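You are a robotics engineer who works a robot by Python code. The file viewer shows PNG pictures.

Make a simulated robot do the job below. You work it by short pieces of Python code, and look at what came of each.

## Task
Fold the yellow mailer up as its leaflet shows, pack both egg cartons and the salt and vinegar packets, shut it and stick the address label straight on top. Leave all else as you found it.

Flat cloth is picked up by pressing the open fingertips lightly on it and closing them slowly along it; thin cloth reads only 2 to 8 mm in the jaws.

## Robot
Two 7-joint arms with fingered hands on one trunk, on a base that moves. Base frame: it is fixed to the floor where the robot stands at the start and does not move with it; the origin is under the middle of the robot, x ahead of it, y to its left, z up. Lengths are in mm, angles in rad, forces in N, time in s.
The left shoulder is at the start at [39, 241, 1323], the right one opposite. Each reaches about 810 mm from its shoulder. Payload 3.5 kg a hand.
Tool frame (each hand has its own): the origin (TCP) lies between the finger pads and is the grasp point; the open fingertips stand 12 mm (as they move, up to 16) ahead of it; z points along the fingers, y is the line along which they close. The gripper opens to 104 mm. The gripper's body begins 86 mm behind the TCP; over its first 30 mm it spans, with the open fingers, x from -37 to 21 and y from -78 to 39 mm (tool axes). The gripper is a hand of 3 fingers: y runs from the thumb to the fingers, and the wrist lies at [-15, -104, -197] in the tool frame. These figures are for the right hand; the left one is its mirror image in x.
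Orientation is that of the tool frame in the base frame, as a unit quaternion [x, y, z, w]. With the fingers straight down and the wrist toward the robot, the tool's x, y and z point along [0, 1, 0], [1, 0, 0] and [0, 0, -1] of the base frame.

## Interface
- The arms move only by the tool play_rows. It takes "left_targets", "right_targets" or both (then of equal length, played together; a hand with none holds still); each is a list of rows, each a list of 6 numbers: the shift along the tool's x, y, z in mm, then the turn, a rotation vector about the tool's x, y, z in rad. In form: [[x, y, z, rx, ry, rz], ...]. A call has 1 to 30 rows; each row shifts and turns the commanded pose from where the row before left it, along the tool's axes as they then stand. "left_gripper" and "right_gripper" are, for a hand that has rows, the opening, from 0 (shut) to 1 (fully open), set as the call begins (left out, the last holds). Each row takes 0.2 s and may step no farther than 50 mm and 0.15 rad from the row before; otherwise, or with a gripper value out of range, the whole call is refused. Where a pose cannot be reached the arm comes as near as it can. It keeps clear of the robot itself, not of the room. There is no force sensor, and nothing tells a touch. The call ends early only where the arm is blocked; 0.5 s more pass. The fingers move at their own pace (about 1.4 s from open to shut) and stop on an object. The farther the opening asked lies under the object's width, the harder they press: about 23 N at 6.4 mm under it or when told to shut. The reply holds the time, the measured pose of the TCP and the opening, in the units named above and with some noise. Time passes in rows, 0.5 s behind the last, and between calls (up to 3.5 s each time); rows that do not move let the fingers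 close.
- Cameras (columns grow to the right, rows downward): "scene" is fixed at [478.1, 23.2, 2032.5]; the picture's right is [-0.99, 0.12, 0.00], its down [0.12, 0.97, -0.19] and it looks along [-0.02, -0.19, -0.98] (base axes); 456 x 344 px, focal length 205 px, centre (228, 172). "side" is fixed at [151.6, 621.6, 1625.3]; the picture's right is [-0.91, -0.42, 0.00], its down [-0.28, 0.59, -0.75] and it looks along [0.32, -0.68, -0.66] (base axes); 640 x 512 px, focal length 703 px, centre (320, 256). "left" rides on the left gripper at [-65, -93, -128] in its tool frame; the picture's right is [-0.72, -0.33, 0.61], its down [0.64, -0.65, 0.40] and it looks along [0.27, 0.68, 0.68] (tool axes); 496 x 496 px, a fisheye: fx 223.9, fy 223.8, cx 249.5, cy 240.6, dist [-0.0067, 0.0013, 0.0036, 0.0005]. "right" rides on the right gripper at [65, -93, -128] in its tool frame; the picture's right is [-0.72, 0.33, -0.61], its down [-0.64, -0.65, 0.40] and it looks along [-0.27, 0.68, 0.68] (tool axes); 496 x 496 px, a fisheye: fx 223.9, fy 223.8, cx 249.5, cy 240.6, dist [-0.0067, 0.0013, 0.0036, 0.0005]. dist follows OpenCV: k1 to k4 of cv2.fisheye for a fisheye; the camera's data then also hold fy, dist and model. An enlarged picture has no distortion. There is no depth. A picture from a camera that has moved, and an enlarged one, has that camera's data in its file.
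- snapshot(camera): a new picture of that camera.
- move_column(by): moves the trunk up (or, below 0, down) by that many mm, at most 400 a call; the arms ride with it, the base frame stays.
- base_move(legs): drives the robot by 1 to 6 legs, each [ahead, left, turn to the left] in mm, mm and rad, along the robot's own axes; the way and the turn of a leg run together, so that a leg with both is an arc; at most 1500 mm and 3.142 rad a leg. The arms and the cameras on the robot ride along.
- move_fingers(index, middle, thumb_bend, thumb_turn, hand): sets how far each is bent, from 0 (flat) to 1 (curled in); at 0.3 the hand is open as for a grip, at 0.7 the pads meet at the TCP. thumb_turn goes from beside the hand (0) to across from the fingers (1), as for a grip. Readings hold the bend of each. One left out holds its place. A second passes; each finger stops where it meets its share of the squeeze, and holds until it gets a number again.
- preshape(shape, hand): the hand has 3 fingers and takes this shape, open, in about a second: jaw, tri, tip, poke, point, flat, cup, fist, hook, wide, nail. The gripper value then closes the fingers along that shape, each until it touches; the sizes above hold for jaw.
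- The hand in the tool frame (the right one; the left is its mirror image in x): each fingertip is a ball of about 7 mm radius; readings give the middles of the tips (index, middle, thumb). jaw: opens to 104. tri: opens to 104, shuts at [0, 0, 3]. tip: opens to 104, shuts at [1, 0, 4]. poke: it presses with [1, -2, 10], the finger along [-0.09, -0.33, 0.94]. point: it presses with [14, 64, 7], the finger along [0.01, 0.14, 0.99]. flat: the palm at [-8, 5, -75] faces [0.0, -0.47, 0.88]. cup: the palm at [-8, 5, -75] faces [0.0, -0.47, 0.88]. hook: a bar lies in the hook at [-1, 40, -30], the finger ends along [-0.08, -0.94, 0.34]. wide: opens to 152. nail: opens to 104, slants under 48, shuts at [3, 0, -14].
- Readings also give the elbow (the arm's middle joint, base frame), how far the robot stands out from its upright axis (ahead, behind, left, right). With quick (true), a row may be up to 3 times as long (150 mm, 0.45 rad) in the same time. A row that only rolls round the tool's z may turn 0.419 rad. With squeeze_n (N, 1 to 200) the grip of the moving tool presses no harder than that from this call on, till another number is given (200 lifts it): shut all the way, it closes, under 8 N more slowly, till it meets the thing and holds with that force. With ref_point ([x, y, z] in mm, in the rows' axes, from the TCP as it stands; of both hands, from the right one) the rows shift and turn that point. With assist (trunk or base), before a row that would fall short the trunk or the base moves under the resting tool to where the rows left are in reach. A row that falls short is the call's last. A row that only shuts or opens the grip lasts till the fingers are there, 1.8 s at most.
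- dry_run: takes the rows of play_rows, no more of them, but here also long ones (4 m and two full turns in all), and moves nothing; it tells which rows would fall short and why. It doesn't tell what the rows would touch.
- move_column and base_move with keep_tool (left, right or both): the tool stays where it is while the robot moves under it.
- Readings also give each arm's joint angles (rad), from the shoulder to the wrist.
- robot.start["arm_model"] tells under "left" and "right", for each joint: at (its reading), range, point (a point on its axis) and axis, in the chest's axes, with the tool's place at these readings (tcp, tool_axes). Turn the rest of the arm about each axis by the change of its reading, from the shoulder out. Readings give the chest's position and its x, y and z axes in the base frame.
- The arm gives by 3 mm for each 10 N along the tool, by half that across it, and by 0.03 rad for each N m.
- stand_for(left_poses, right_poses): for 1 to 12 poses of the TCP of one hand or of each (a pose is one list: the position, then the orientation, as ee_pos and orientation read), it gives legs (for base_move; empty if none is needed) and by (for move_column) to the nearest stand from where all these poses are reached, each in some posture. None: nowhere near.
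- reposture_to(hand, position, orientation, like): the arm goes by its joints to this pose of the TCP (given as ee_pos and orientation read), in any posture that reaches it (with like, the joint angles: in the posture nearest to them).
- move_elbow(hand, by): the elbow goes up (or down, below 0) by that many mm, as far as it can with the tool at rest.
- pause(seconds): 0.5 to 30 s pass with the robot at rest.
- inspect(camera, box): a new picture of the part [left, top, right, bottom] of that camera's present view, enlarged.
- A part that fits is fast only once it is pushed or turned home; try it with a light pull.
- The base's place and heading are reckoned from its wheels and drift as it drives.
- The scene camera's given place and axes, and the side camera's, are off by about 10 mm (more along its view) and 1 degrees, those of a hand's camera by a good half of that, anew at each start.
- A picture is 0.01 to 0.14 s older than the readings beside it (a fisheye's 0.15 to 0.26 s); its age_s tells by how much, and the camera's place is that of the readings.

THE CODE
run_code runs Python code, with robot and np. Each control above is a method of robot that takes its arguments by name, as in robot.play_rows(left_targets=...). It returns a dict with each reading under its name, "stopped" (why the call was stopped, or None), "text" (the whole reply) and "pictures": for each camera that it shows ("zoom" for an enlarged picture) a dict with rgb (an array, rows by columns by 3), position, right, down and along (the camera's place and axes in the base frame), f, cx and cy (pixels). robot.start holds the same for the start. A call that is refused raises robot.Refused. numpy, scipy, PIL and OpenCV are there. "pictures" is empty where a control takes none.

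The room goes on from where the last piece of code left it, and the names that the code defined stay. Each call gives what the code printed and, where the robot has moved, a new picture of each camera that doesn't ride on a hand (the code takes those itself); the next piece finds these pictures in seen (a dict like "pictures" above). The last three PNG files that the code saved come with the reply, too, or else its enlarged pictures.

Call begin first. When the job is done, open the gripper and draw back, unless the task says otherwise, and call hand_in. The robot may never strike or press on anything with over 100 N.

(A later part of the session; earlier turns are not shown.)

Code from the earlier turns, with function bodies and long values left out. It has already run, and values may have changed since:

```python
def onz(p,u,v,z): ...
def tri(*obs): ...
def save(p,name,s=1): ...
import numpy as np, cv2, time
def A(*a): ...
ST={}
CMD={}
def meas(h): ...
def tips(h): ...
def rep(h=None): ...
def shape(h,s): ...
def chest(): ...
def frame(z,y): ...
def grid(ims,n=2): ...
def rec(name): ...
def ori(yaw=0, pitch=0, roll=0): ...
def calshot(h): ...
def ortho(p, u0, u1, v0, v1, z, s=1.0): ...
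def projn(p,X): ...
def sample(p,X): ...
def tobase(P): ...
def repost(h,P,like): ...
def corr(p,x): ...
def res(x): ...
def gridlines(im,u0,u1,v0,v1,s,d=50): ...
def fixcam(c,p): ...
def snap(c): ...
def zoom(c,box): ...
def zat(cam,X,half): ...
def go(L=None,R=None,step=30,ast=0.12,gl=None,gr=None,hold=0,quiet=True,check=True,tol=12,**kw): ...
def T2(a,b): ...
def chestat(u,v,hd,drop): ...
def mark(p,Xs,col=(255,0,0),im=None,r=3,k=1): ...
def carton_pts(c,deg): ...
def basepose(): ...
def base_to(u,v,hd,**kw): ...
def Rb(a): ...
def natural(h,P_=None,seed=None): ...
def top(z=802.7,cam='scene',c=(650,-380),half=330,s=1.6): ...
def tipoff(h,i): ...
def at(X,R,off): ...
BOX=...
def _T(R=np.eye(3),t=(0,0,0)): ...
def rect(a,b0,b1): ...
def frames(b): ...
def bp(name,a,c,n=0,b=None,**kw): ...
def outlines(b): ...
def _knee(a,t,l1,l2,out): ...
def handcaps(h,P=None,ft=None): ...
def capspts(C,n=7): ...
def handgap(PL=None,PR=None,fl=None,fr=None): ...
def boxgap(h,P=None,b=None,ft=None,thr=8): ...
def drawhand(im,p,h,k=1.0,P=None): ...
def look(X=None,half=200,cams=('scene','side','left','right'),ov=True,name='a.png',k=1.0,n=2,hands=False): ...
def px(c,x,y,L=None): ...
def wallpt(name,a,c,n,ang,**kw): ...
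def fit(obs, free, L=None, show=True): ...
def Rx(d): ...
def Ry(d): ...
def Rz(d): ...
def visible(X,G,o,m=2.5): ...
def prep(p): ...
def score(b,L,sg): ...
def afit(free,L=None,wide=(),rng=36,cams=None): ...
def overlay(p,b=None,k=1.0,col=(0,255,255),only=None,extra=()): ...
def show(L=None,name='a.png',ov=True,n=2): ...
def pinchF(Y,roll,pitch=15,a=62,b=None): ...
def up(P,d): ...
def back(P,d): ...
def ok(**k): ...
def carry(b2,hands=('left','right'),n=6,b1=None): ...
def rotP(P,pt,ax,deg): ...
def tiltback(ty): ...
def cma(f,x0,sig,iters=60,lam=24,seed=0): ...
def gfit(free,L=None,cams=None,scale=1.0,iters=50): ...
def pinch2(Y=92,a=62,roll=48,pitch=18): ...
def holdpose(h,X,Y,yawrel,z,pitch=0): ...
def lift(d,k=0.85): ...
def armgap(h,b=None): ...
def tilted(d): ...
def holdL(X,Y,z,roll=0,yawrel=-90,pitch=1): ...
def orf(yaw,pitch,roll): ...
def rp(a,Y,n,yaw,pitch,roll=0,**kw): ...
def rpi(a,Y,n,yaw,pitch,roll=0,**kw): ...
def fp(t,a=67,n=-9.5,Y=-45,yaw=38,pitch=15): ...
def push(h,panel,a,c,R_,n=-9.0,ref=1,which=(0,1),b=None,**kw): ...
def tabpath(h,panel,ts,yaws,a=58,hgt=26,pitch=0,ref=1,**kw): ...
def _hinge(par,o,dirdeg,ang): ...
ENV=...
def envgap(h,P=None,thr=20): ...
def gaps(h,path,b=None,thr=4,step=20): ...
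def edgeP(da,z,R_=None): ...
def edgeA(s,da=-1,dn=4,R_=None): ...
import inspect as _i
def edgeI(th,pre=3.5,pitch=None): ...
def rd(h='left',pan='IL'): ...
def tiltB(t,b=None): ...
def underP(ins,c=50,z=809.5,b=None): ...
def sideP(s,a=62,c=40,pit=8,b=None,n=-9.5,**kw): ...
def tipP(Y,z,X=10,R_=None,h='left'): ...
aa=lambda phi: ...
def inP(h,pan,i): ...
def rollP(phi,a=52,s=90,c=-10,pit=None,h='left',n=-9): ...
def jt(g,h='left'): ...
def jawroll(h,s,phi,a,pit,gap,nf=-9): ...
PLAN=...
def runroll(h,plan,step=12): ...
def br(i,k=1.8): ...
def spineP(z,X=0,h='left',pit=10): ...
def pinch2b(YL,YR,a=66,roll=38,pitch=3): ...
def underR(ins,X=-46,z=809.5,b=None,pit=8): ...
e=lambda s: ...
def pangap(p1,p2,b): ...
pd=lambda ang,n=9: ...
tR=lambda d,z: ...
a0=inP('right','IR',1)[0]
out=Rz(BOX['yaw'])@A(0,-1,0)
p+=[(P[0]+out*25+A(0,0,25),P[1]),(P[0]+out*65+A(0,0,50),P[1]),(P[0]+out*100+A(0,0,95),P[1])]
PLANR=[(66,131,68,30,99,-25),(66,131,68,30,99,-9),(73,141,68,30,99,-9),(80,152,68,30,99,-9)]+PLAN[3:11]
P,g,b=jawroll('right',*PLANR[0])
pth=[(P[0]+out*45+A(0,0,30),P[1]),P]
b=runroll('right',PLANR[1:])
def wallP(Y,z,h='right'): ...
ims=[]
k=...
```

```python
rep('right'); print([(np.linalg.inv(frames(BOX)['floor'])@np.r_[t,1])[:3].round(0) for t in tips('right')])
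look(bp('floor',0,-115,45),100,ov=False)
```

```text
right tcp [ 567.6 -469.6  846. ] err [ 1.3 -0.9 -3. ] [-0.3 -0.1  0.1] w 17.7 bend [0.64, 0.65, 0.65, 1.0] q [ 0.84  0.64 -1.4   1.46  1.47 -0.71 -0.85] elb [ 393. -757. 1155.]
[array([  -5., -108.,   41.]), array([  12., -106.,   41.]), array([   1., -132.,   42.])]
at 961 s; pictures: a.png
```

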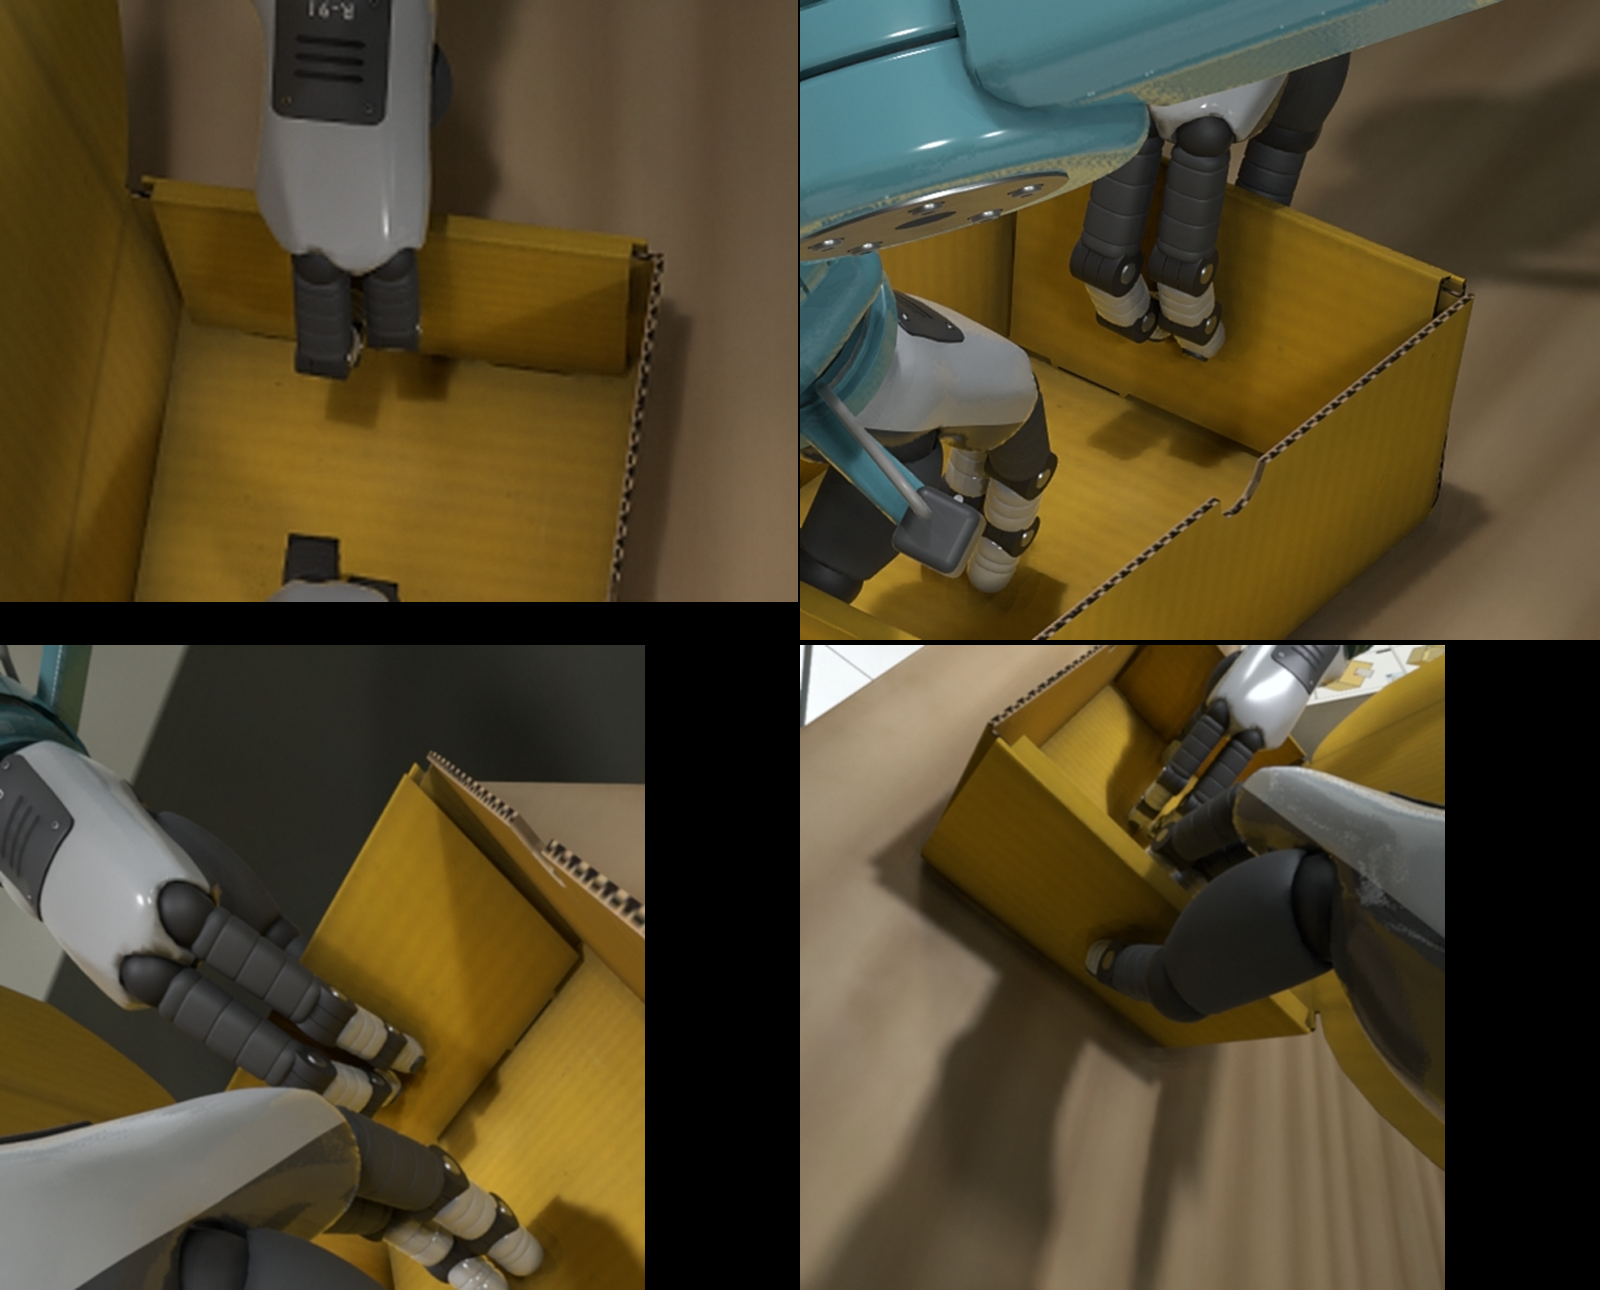

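```python
go(R=up(CMD['right'],-2),gr=0,hold=4,squeeze_n=32); rep('right')
ims=[br(zat('left',bp('floor',-42,-116,3),28)['rgb'],1.5)]
if np.linalg.norm(tips('right')[0]-tips('right')[2])>23:
    go(R=CMD['right'],gr=0,hold=5,squeeze_n=45); rep('right')
    ims.append(br(zat('left',bp('floor',-42,-116,3),28)['rgb'],1.5))
print([(np.linalg.inv(frames(BOX)['floor'])@np.r_[t,1])[:3].round(0) for t in tips('right')])
save(grid(ims,2),'a.png',1.3)
```

```text
right tcp [ 567.9 -470.5  845.3] err [ 1.6 -1.9 -1.7] [-0.2 -0.2  0.1] w 10.0 bend [0.7, 0.69, 0.68, 1.0] q [ 0.84  0.63 -1.4   1.46  1.47 -0.71 -0.85] elb [ 393. -757. 1155.]
[array([  -3., -113.,   40.]), array([  13., -113.,   41.]), array([   2., -133.,   41.])]
at 962 s; pictures: scene, side, a.png
```

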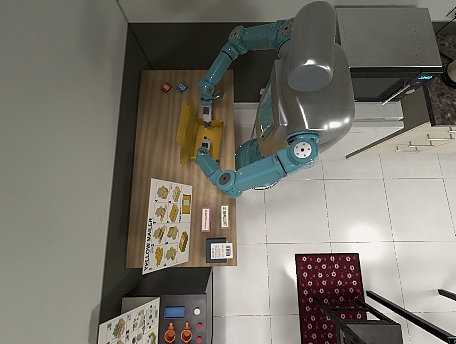

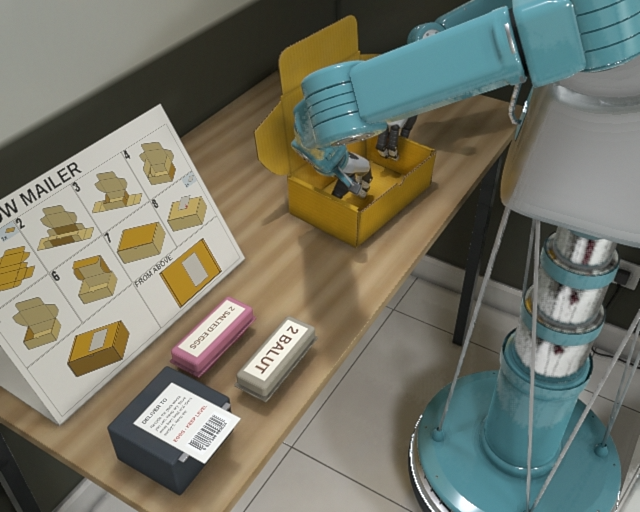

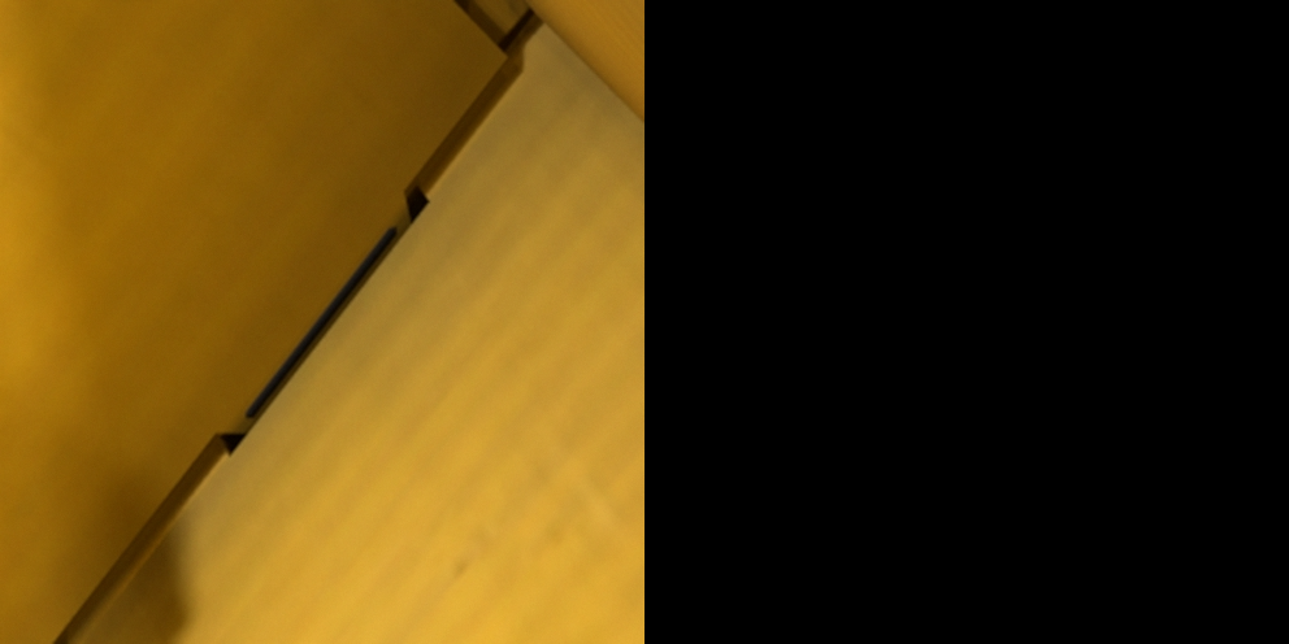

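```python
go(R=up(CMD['right'],-6),step=3,hold=3); rep('right')
go(R=up(CMD['right'],2),hold=1)
go(R=CMD['right'],gr=0.25,hold=5)
ims=[br(zat('left',bp('floor',-42,-116,3),28)['rgb'],1.5)]
go(R=CMD['right'],gr=0.42,hold=4)
go(R=up(CMD['right'],80),step=15)
BOX.update(SR=90,PR=85,IR=95)
go(R=CMD['right'],gr=0.0,hold=6,squeeze_n=10)
go(R=[spineP(915,h='right'),spineP(900,h='right')],step=10)
for z in (894,890.5):
    go(R=spineP(z,h='right'),step=3,hold=1); rep('right')
go(R=spineP(940,h='right'),step=10)
ims.append(br(zat('left',bp('floor',-42,-116,3),28)['rgb'],1.5))
ims.append(br(zat('side',bp('floor',42,-116,3),28)['rgb'],1.5))
ims.append(zat('side',bp('floor',0,-110,50),100)['rgb'])
save(grid(ims,2),'a.png',1.3)
```

```text
right tcp [ 568.8 -470.7  843.2] err [ 2.4 -2.1  2.2] [-0.  -0.5 -0.1] w 10.0 bend [0.7, 0.69, 0.68, 1.0] q [ 0.83  0.63 -1.4   1.45  1.48 -0.7  -0.87] elb [ 392. -757. 1155.]
right tcp [ 568.7 -470.4  895.7] err [ 2.2 -3.1 -2.1] [-0.1 -0.3 -0.2] w 0.0 bend [0.7, 0.71, 0.7, 1.0] q [ 0.81  0.75 -1.29  1.59  1.68 -0.69 -1.01] elb [ 375. -789. 1167.]
right tcp [ 568.1 -469.5  897. ] err [ 1.6 -2.2  2.7] [ 0.1 -0.3 -0.2] w 0.0 bend [0.7, 0.71, 0.7, 1.0] q [ 0.81  0.75 -1.29  1.58  1.68 -0.69 -1.01] elb [ 376. -790. 1163.]
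at 975 s; pictures: scene, side, a.png
```

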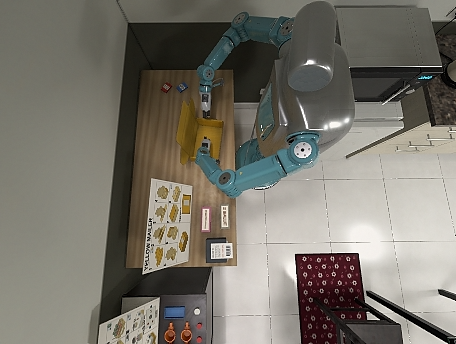

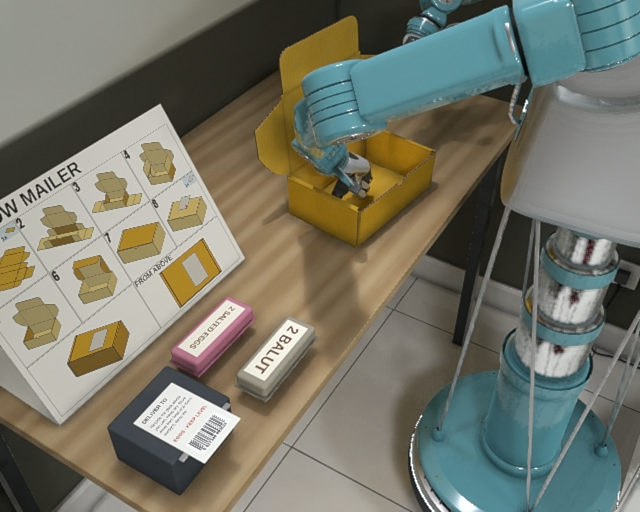

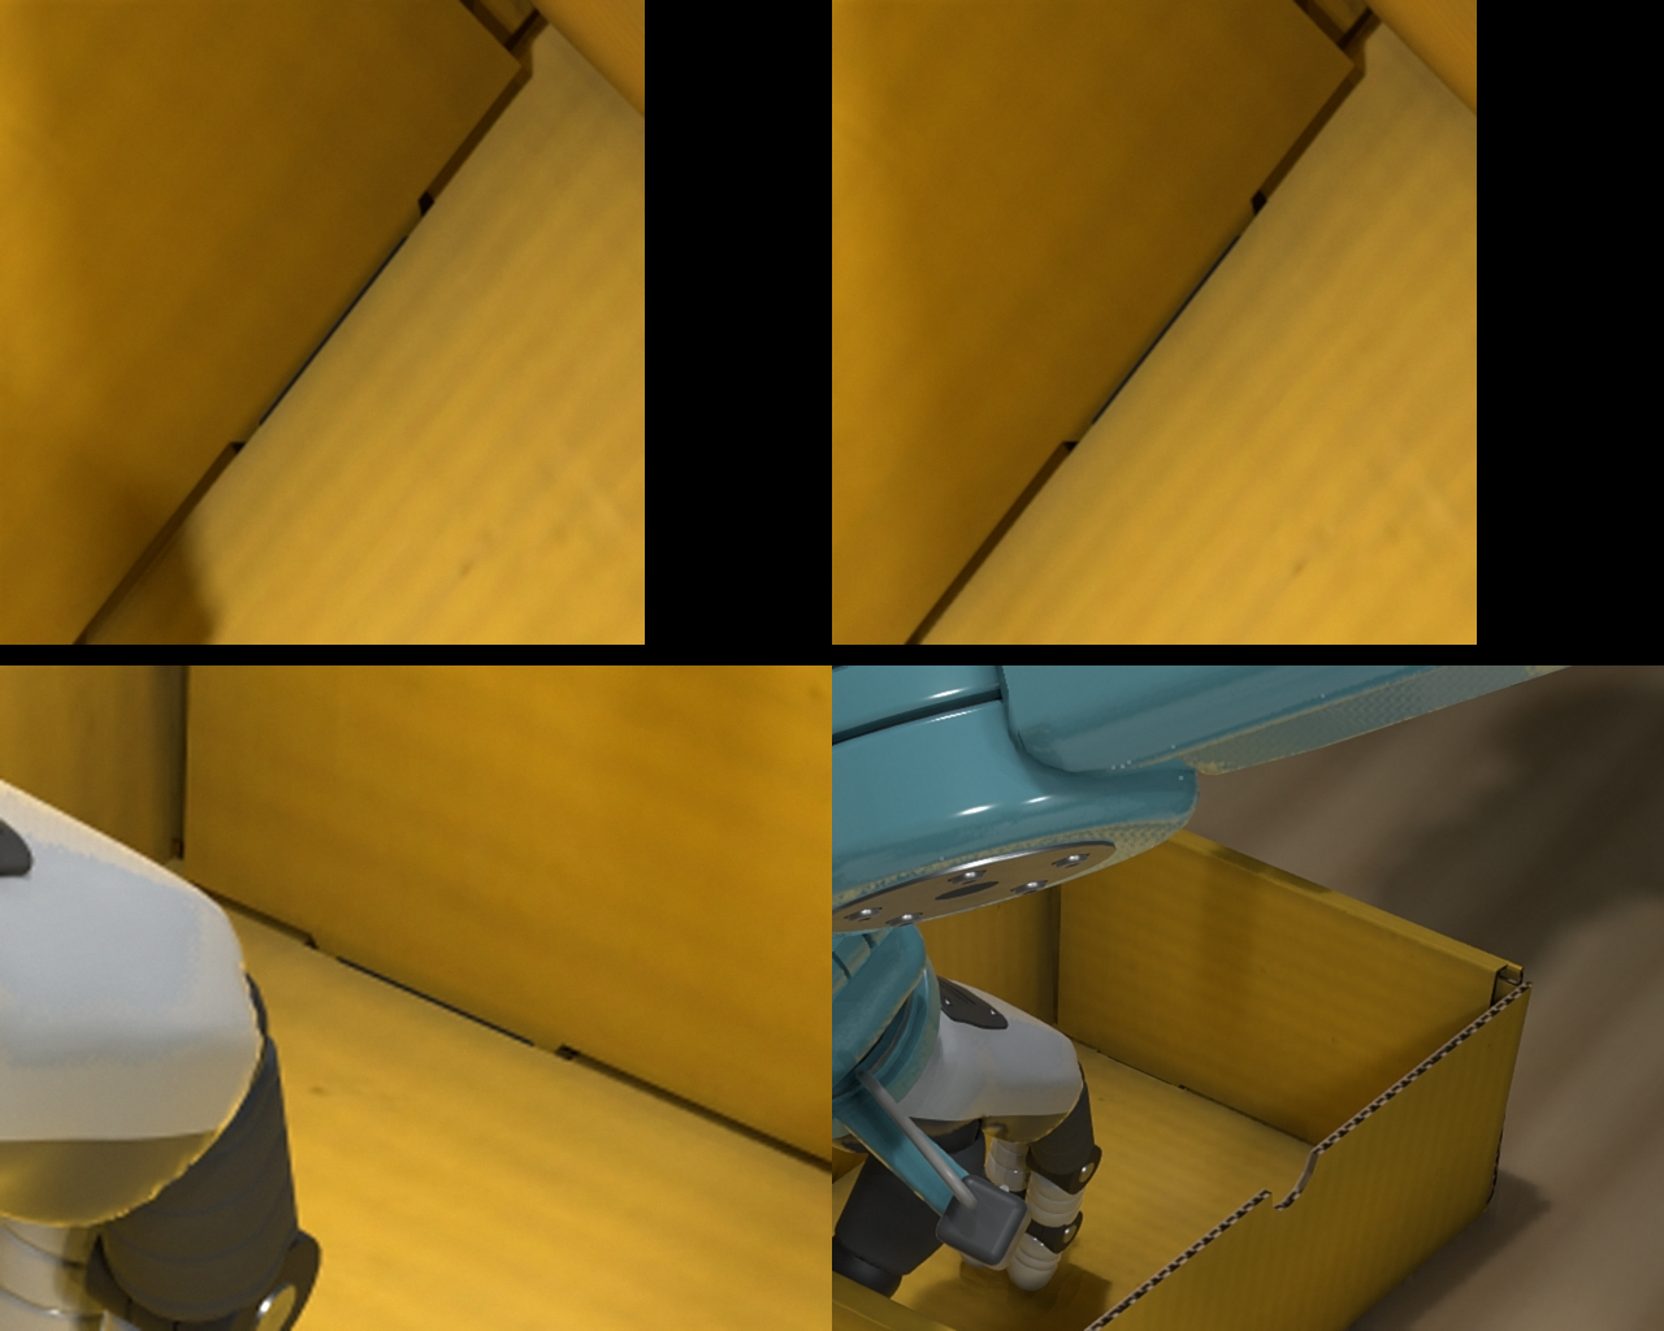

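```python
P=CMD['left']; go(L=up(P,25),step=12)
go(L=up(P,140),step=25)
p=bp('floor',-20,-260); go(R=(A(p[0],p[1],1000),ori(45,0)),step=25,gr=0.6,squeeze_n=200)
look(None,220); gfit('u v yaw F B LID DL DR T'); show()
print({k:v for k,v in ST.items() if 'left' not in k and 'right' not in k})
for pit in (-12,0,10):
    for g in (0.42,0.56):
        r=[]
        for X in (-35,-25,-15,-5,5,15,25,35,45):
            p=bp('floor',X,0); P=(A(p[0],p[1],846),ori(BOX['yaw'],pit)); gg=boxgap('left',P,BOX,jt(g),thr=30); r.append(min([x[2] for x in gg if x[0] not in('floor','table')]+[30]))
        print(pit,g,r)
for roll in (0,-12,-25):
    p=bp('floor',0,0); print(roll,[ok(L=(A(p[0],p[1],z),ori(BOX['yaw'],0,roll))) for z in (846,940)])
```

```text
{'u': 581.9, 'v': -350.3, 'yaw': -7.8, 'F': 86.8, 'B': 84.2, 'LID': 1.1, 'DL': 2.0, 'DR': -0.6, 'T': -0.4} 553
{'stopped': None, 'time_s': 979.7, 'robot x, y, heading': [119.4, -384.5, -0.109], 'stands out': [480.0, 240.0, 435.0, 593.0], 'chest position': [136.6, -382.3, 1333.6], 'chest axes': [[0.9933, -0.1049, -0.048], [0.105, 0.9945, 0.0], [0.0478, -0.005, 0.9988]], 'arm_model': {'left': {'at': [0.25901, 0.69447, 0.29915, 1.92231, 0.74665, -1.58877, 0.00768], 'range': [[-1.15192, 2.96706], [-0.40143, 2.56563], [-2.56563, 2.56563], [0.03491, 2.51327], [-2.86234, 2.86234], [-2.00713, 2.00713], [-3.00197, 3.00197]], 'point': [[20.0, 173.5, 0.0], [20.0, 240.5, 0.0], [37.8, 298.4, -67.2], [104.5, 440.1, -211.7], [185.7, 458.9, -169.0], [328.4, 457.4, -44.7], [363.8, 457.4, -86.8]], 'axis': [[0.0, -1.0, 0.0], [0.9666, 0.0, 0.2562], [-0.1968, -0.64, 0.7427], [0.4415, -0.7342, -0.5157], [-0.7541, 0.0077, -0.6567], [-0.0061, -1.0, -0.0048], [-0.643, 0.0002, 0.7658]], 'slides': [False, False, False, False, False, False, False], 'tcp': [443.1, 442.3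, -236.2], 'tool_axes': [[0.0001, 1.0, -0.0002], [0.9986, -0.0001, 0.0527], [0.0527, -0.0002, -0.9986]]}, 'right': {'at': [-0.56322, 0.5154, 1.14511, 2.07642, 1.20515, -1.47428, -0.47421], 'range': [[-1.15192, 2.96706], [-0.40143, 2.56563], [-2.56563, 2.56563], [0.03491, 2.51327], [-2.86234, 2.86234], [-2.00713, 2.00713], [-3.00197, 3.00197]], 'point': [[20.0, -173.5, 0.0], [20.0, -240.5, 0.0], [-22.0, -285.1, -66.6], [-103.2, -412.0, -217.3], [-40.7, -475.9, -189.4], [99.4, -561.9, -95.6], [134.8, -561.9, -137.7]], 'axis': [[0.0, -1.0, 0.0], [-0.8456, 0.0, 0.5339], [-0.4645, -0.4929, -0.7357], [-0.6615, -0.3593, 0.6583], [0.7401, -0.4545, 0.4956], [-0.3497, -0.8896, -0.2938], [0.643, 0.0002, -0.7659]], 'slides': [False, False, False, False, False, False, False], 'tcp': [214.1, -546.8, -287.1], 'tool_axes': [[-0.0001, 1.0, 0.0002], [0.9986, 0.0, 0.0526], [0.0526, 0.0002, -0.9986]]}}}
-12 0.42 [4, 12, 21, 16, 6, -4, -11, -11, -14]
-12 0.56 [0, 10, 20, 13, 3, -7, -11, -11, -14]
0 0.42 [-7, -2, 7, 17, 14, 4, -5, -11, -11]
0 0.56 [-9, -3, 5, 14, 12, 2, -8, -11, -11]
10 0.42 [-9, -12, -2, 8, 18, 13, 3, -7, -11]
10 0.56 [-10, -15, -5, 5, 15, 10, 0, -10, -10]
0 ['ok', 'ok']
-12 ['ok', 'ok']
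-25 ['ok', 'ok']
at 980 s; pictures: scene, side, a.png
```

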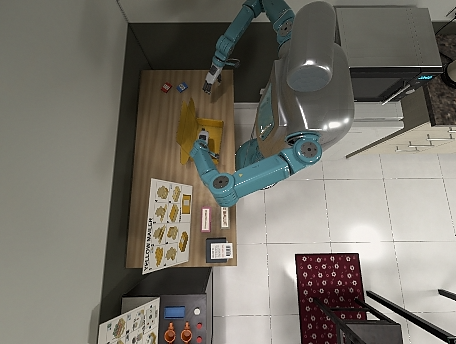

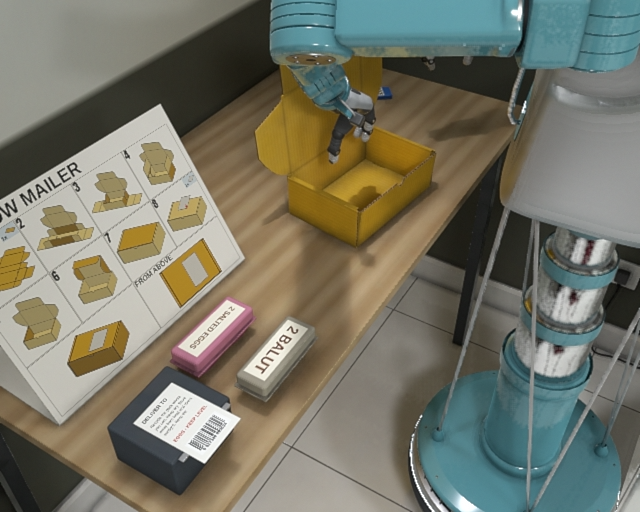

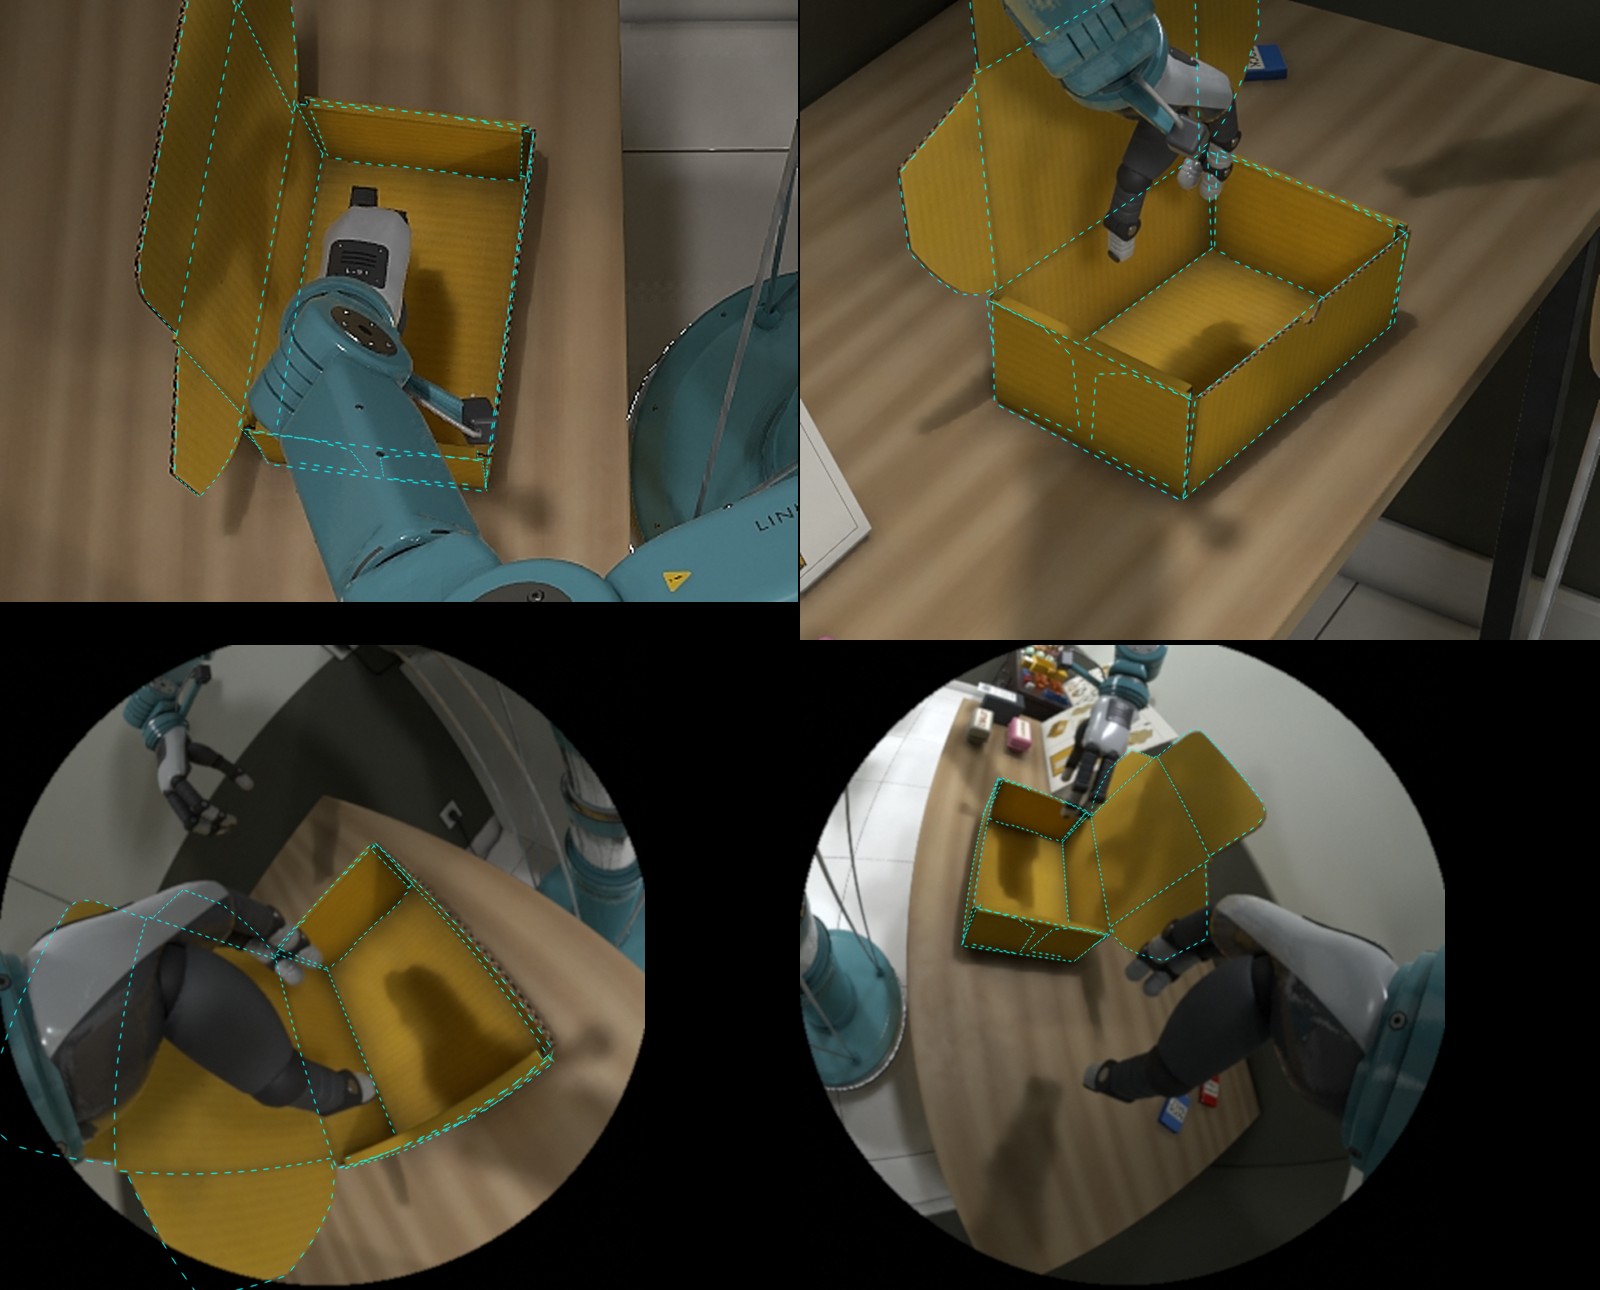

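```python
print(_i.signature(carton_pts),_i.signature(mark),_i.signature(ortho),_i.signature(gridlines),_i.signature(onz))
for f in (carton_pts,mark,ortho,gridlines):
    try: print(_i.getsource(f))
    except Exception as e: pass
print(ENV)
p1=zat('scene',A(535,100,850),130); p2=zat('side',A(535,100,850),130); p3=zat('scene',A(805,-742,810),110); p4=zat('right',A(805,-742,810),110)
ims=[mark(p,list(carton_pts(A(586,106),90))+list(carton_pts(A(480,95),90)),k=1.6) for p in (p1,p2)]
ims+=[cv2.resize(p['rgb'],None,fx=1.6,fy=1.6) for p in (p3,p4)]
save(grid(ims,2),'a.png')
```

```text
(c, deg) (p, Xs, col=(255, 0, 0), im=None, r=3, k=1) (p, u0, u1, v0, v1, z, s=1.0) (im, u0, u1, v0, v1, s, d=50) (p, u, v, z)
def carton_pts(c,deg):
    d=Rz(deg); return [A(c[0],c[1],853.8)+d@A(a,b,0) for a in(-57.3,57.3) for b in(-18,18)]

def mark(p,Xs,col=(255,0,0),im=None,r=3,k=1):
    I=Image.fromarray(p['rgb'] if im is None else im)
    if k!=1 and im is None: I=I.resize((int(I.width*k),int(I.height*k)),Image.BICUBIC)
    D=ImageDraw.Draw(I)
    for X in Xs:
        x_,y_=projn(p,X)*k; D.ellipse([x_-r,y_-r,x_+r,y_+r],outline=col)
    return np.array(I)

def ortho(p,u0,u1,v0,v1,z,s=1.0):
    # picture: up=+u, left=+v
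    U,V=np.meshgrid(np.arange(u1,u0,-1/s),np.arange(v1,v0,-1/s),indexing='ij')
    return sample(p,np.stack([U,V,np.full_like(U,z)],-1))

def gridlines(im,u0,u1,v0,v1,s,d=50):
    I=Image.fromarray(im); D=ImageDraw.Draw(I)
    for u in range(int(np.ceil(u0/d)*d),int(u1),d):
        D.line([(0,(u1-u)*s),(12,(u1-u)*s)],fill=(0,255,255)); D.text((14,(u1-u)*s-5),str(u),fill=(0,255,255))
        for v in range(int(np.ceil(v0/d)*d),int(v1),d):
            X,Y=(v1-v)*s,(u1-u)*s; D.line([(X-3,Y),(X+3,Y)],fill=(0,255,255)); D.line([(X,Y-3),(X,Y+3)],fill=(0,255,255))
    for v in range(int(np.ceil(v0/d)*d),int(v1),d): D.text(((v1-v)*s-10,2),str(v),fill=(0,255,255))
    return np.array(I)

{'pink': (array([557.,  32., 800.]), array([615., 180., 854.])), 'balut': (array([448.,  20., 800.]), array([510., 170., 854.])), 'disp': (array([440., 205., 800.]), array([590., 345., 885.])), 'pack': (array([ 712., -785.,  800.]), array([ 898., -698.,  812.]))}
at 980 s; pictures: none, as the robot has not moved
```

```python
p1=zat('scene',A(535,100,850),130); p2=zat('side',A(535,100,850),130); p3=zat('scene',A(805,-742,810),110); p4=zat('right',A(805,-742,810),110)
ims=[mark(p,list(carton_pts(A(586,106),90))+list(carton_pts(A(480,95),90)),k=1.6) for p in (p1,p2)]
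ims+=[cv2.resize(p['rgb'],None,fx=1.6,fy=1.6) for p in (p3,p4)]
save(grid(ims,2),'b.png'); print([i.shape for i in ims])
```

```text
[(550, 729, 3), (819, 1024, 3), (550, 730, 3), (794, 794, 3)]
at 980 s; pictures: none, as the robot has not moved
```

View /workdir/runs/start0/b.png

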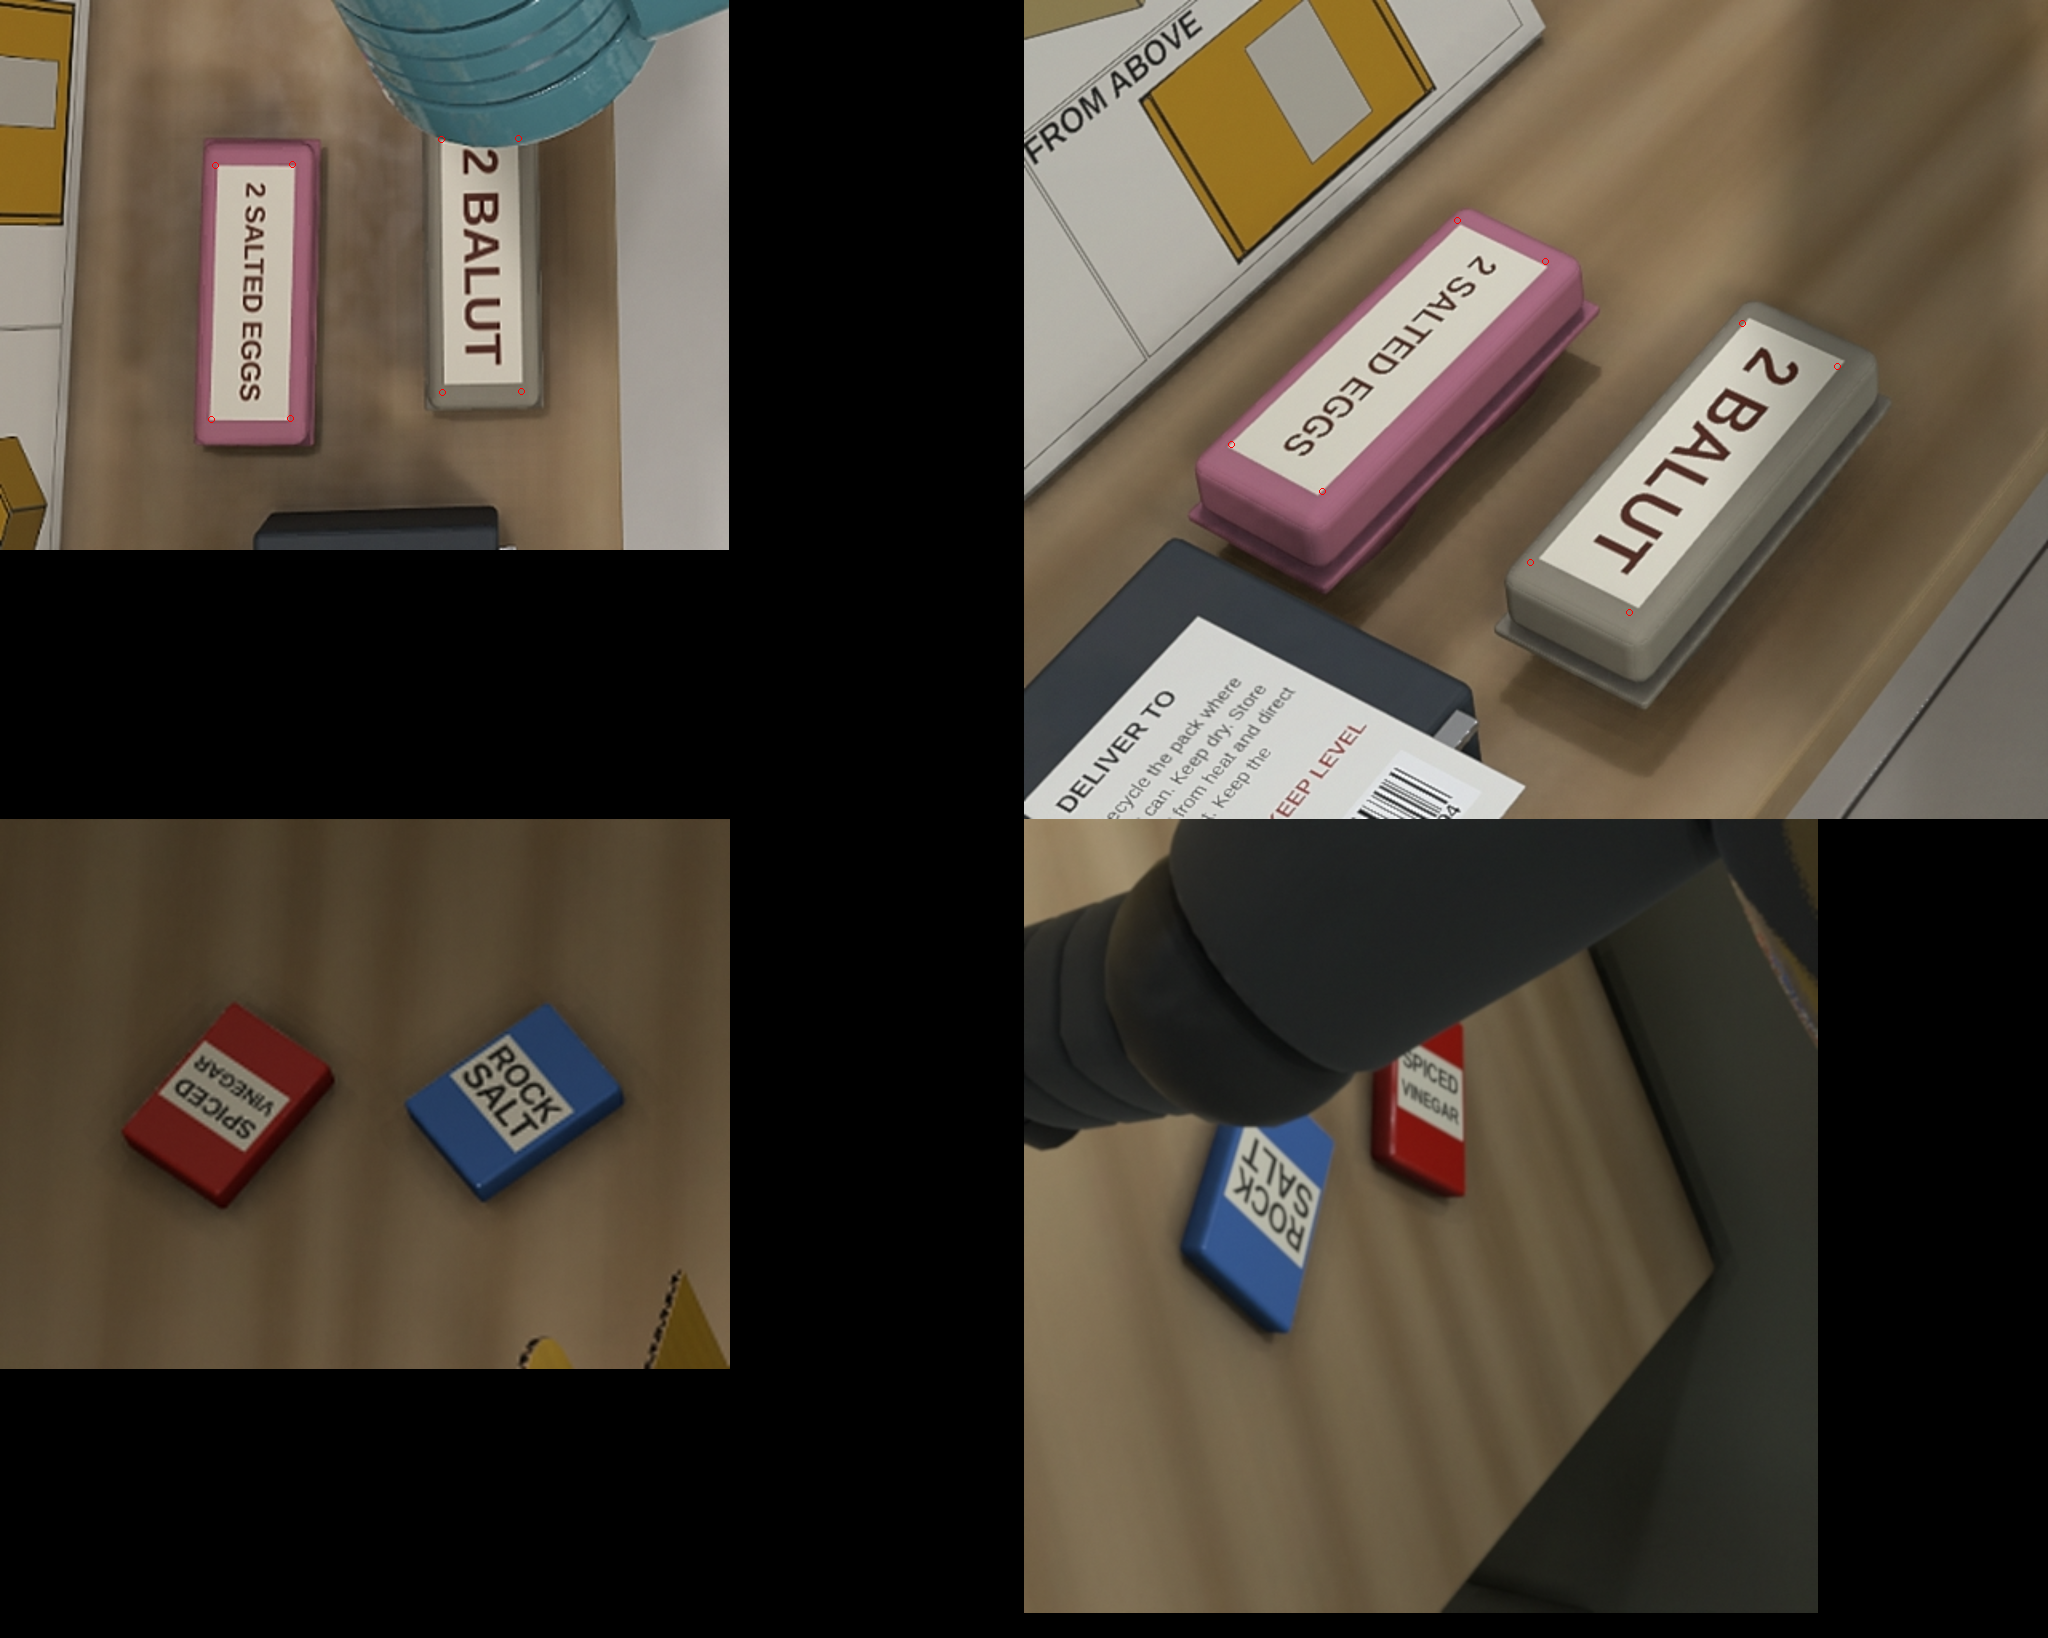

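```python
def quad(p,pts,z,k=1.6,off=(0,819)):
    X=np.array([onz(p,(x-off[0])/k,(y-off[1])/k,z) for x,y in pts]); c=X.mean(0); e1=(X[1]-X[0]+X[2]-X[3])/2; e2=(X[3]-X[0]+X[2]-X[1])/2
    print(c.round(1),'side1',np.linalg.norm(e1).round(1),np.degrees(np.arctan2(e1[1],e1[0])).round(1),'side2',np.linalg.norm(e2).round(1),np.degrees(np.arctan2(e2[1],e2[0])).round(1)); return c
BLUE=quad(p3,[(544,1003),(621,1088),(481,1185),(405,1102)],811)
RED=quad(p3,[(233,1002),(330,1068),(220,1195),(121,1128)],811)
print(tri((p3,544/1.6,(1003-819)/1.6),(p4,(1287-1024)/1.6,(1325-819)/1.6)))
PINK=A(585.5,106.5,846); GREY=A(479.5,91.5,846)
Rc=ori(0,8); P=(PINK+A(0,0,-1),Rc)
p=bp('floor',-10,150); pth=[(A(p[0],p[1],985),ori(-60,0)),(A(560,-60,975),ori(-20,4)),up(P,90)]
print(gaps('left',pth),ok(L=pth+[P]))
go(L=pth,step=30,gl=0.78,squeeze_n=200); rep('left')
print(envgap('left',P))
go(L=up(P,30),step=15)
look(PINK,110,ov=False)
```

```text
[ 753.8 -740.   811. ] side1 44.2 130.3 side2 62.4 38.8
[ 856.5 -738.9  811. ] side1 45.2 143.7 side2 62.7 53.6
(array([ 744.12, -777.45,  808.28]), [1.0, 1.0])
{} ok
left tcp [584.9 109.3 931.1] err [-0.6  2.8 -3.9] [-0.1 -0.  -0.1] w 77.7 bend [0.39, 0.39, 0.4, 0.98] q [ 1.16  1.44 -1.85  1.72  0.19 -0.27  1.42] elb [ 249.  172. 1298.]
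[('pink', 'middle2', 10), ('balut', 'thumb', 14)]
at 986 s; pictures: scene, side, a.png
```

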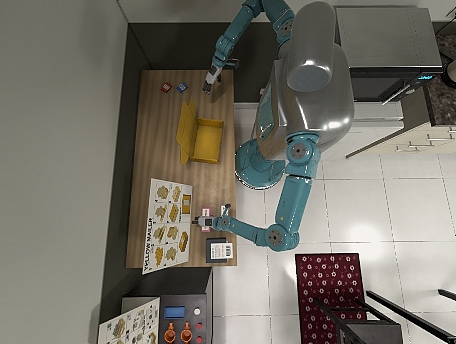

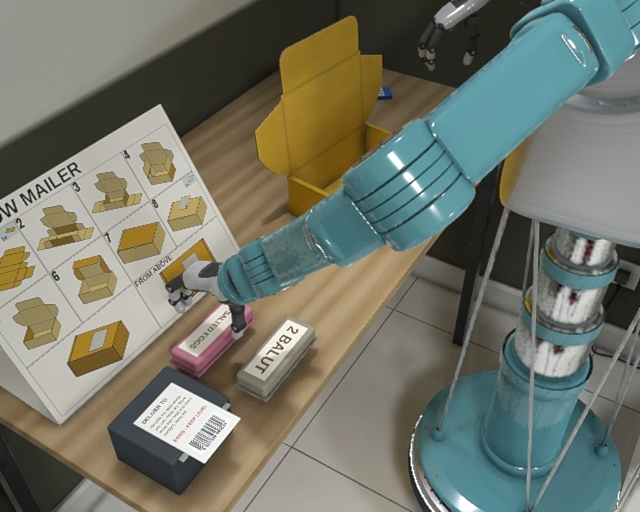

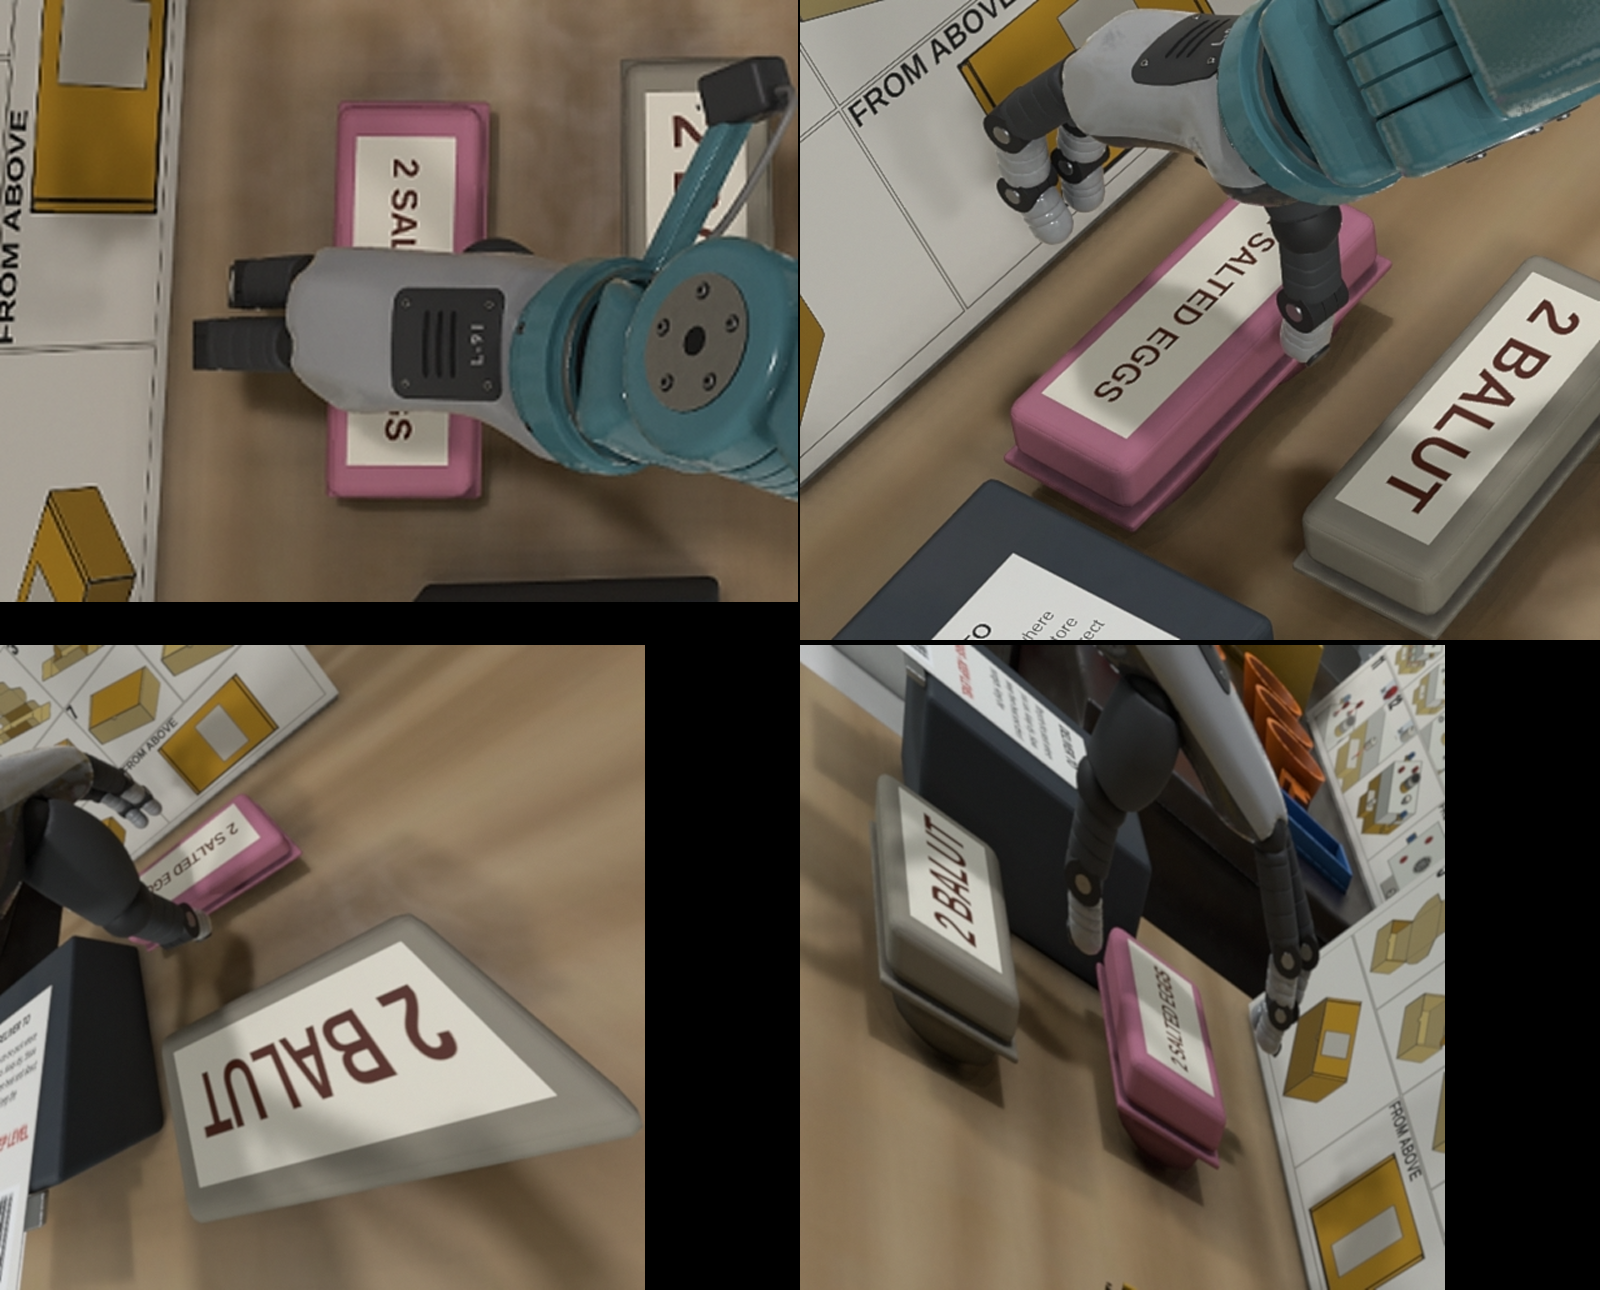

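```python
P=(A(585.5,105,846.5),Rc)
go(L=P,step=8,hold=1); rep('left')
go(L=P,gl=0.0,squeeze_n=12,hold=7); rep('left')
go(L=up(P,12),step=5); go(L=up(P,90),step=15); rep('left')
look(PINK+A(0,0,85),120,ov=False)
```

```text
left tcp [584.9 106.4 845.2] err [-0.6  1.4 -1.3] [-0.1 -0.  -0.1] w 77.7 bend [0.39, 0.39, 0.4, 0.98] q [ 0.76  1.24 -1.6   1.46 -0.42 -0.23  1.99] elb [ 275.  153. 1239.]
left tcp [585.1 106.6 845.7] err [-0.4  1.6 -0.8] [-0.1 -0.  -0.1] w 46.0 bend [0.53, 0.53, 0.53, 1.0] q [ 0.77  1.24 -1.6   1.46 -0.42 -0.23  1.98] elb [ 275.  153. 1239.]
left tcp [582.4 107.  935.1] err [-3.1  2.  -1.4] [ 0.1 -0.2 -0.1] w 45.8 bend [0.53, 0.53, 0.53, 1.0] q [ 1.21  1.45 -1.9   1.75  0.2  -0.29  1.41] elb [ 248.  170. 1299.]
at 992 s; pictures: scene, side, a.png
```

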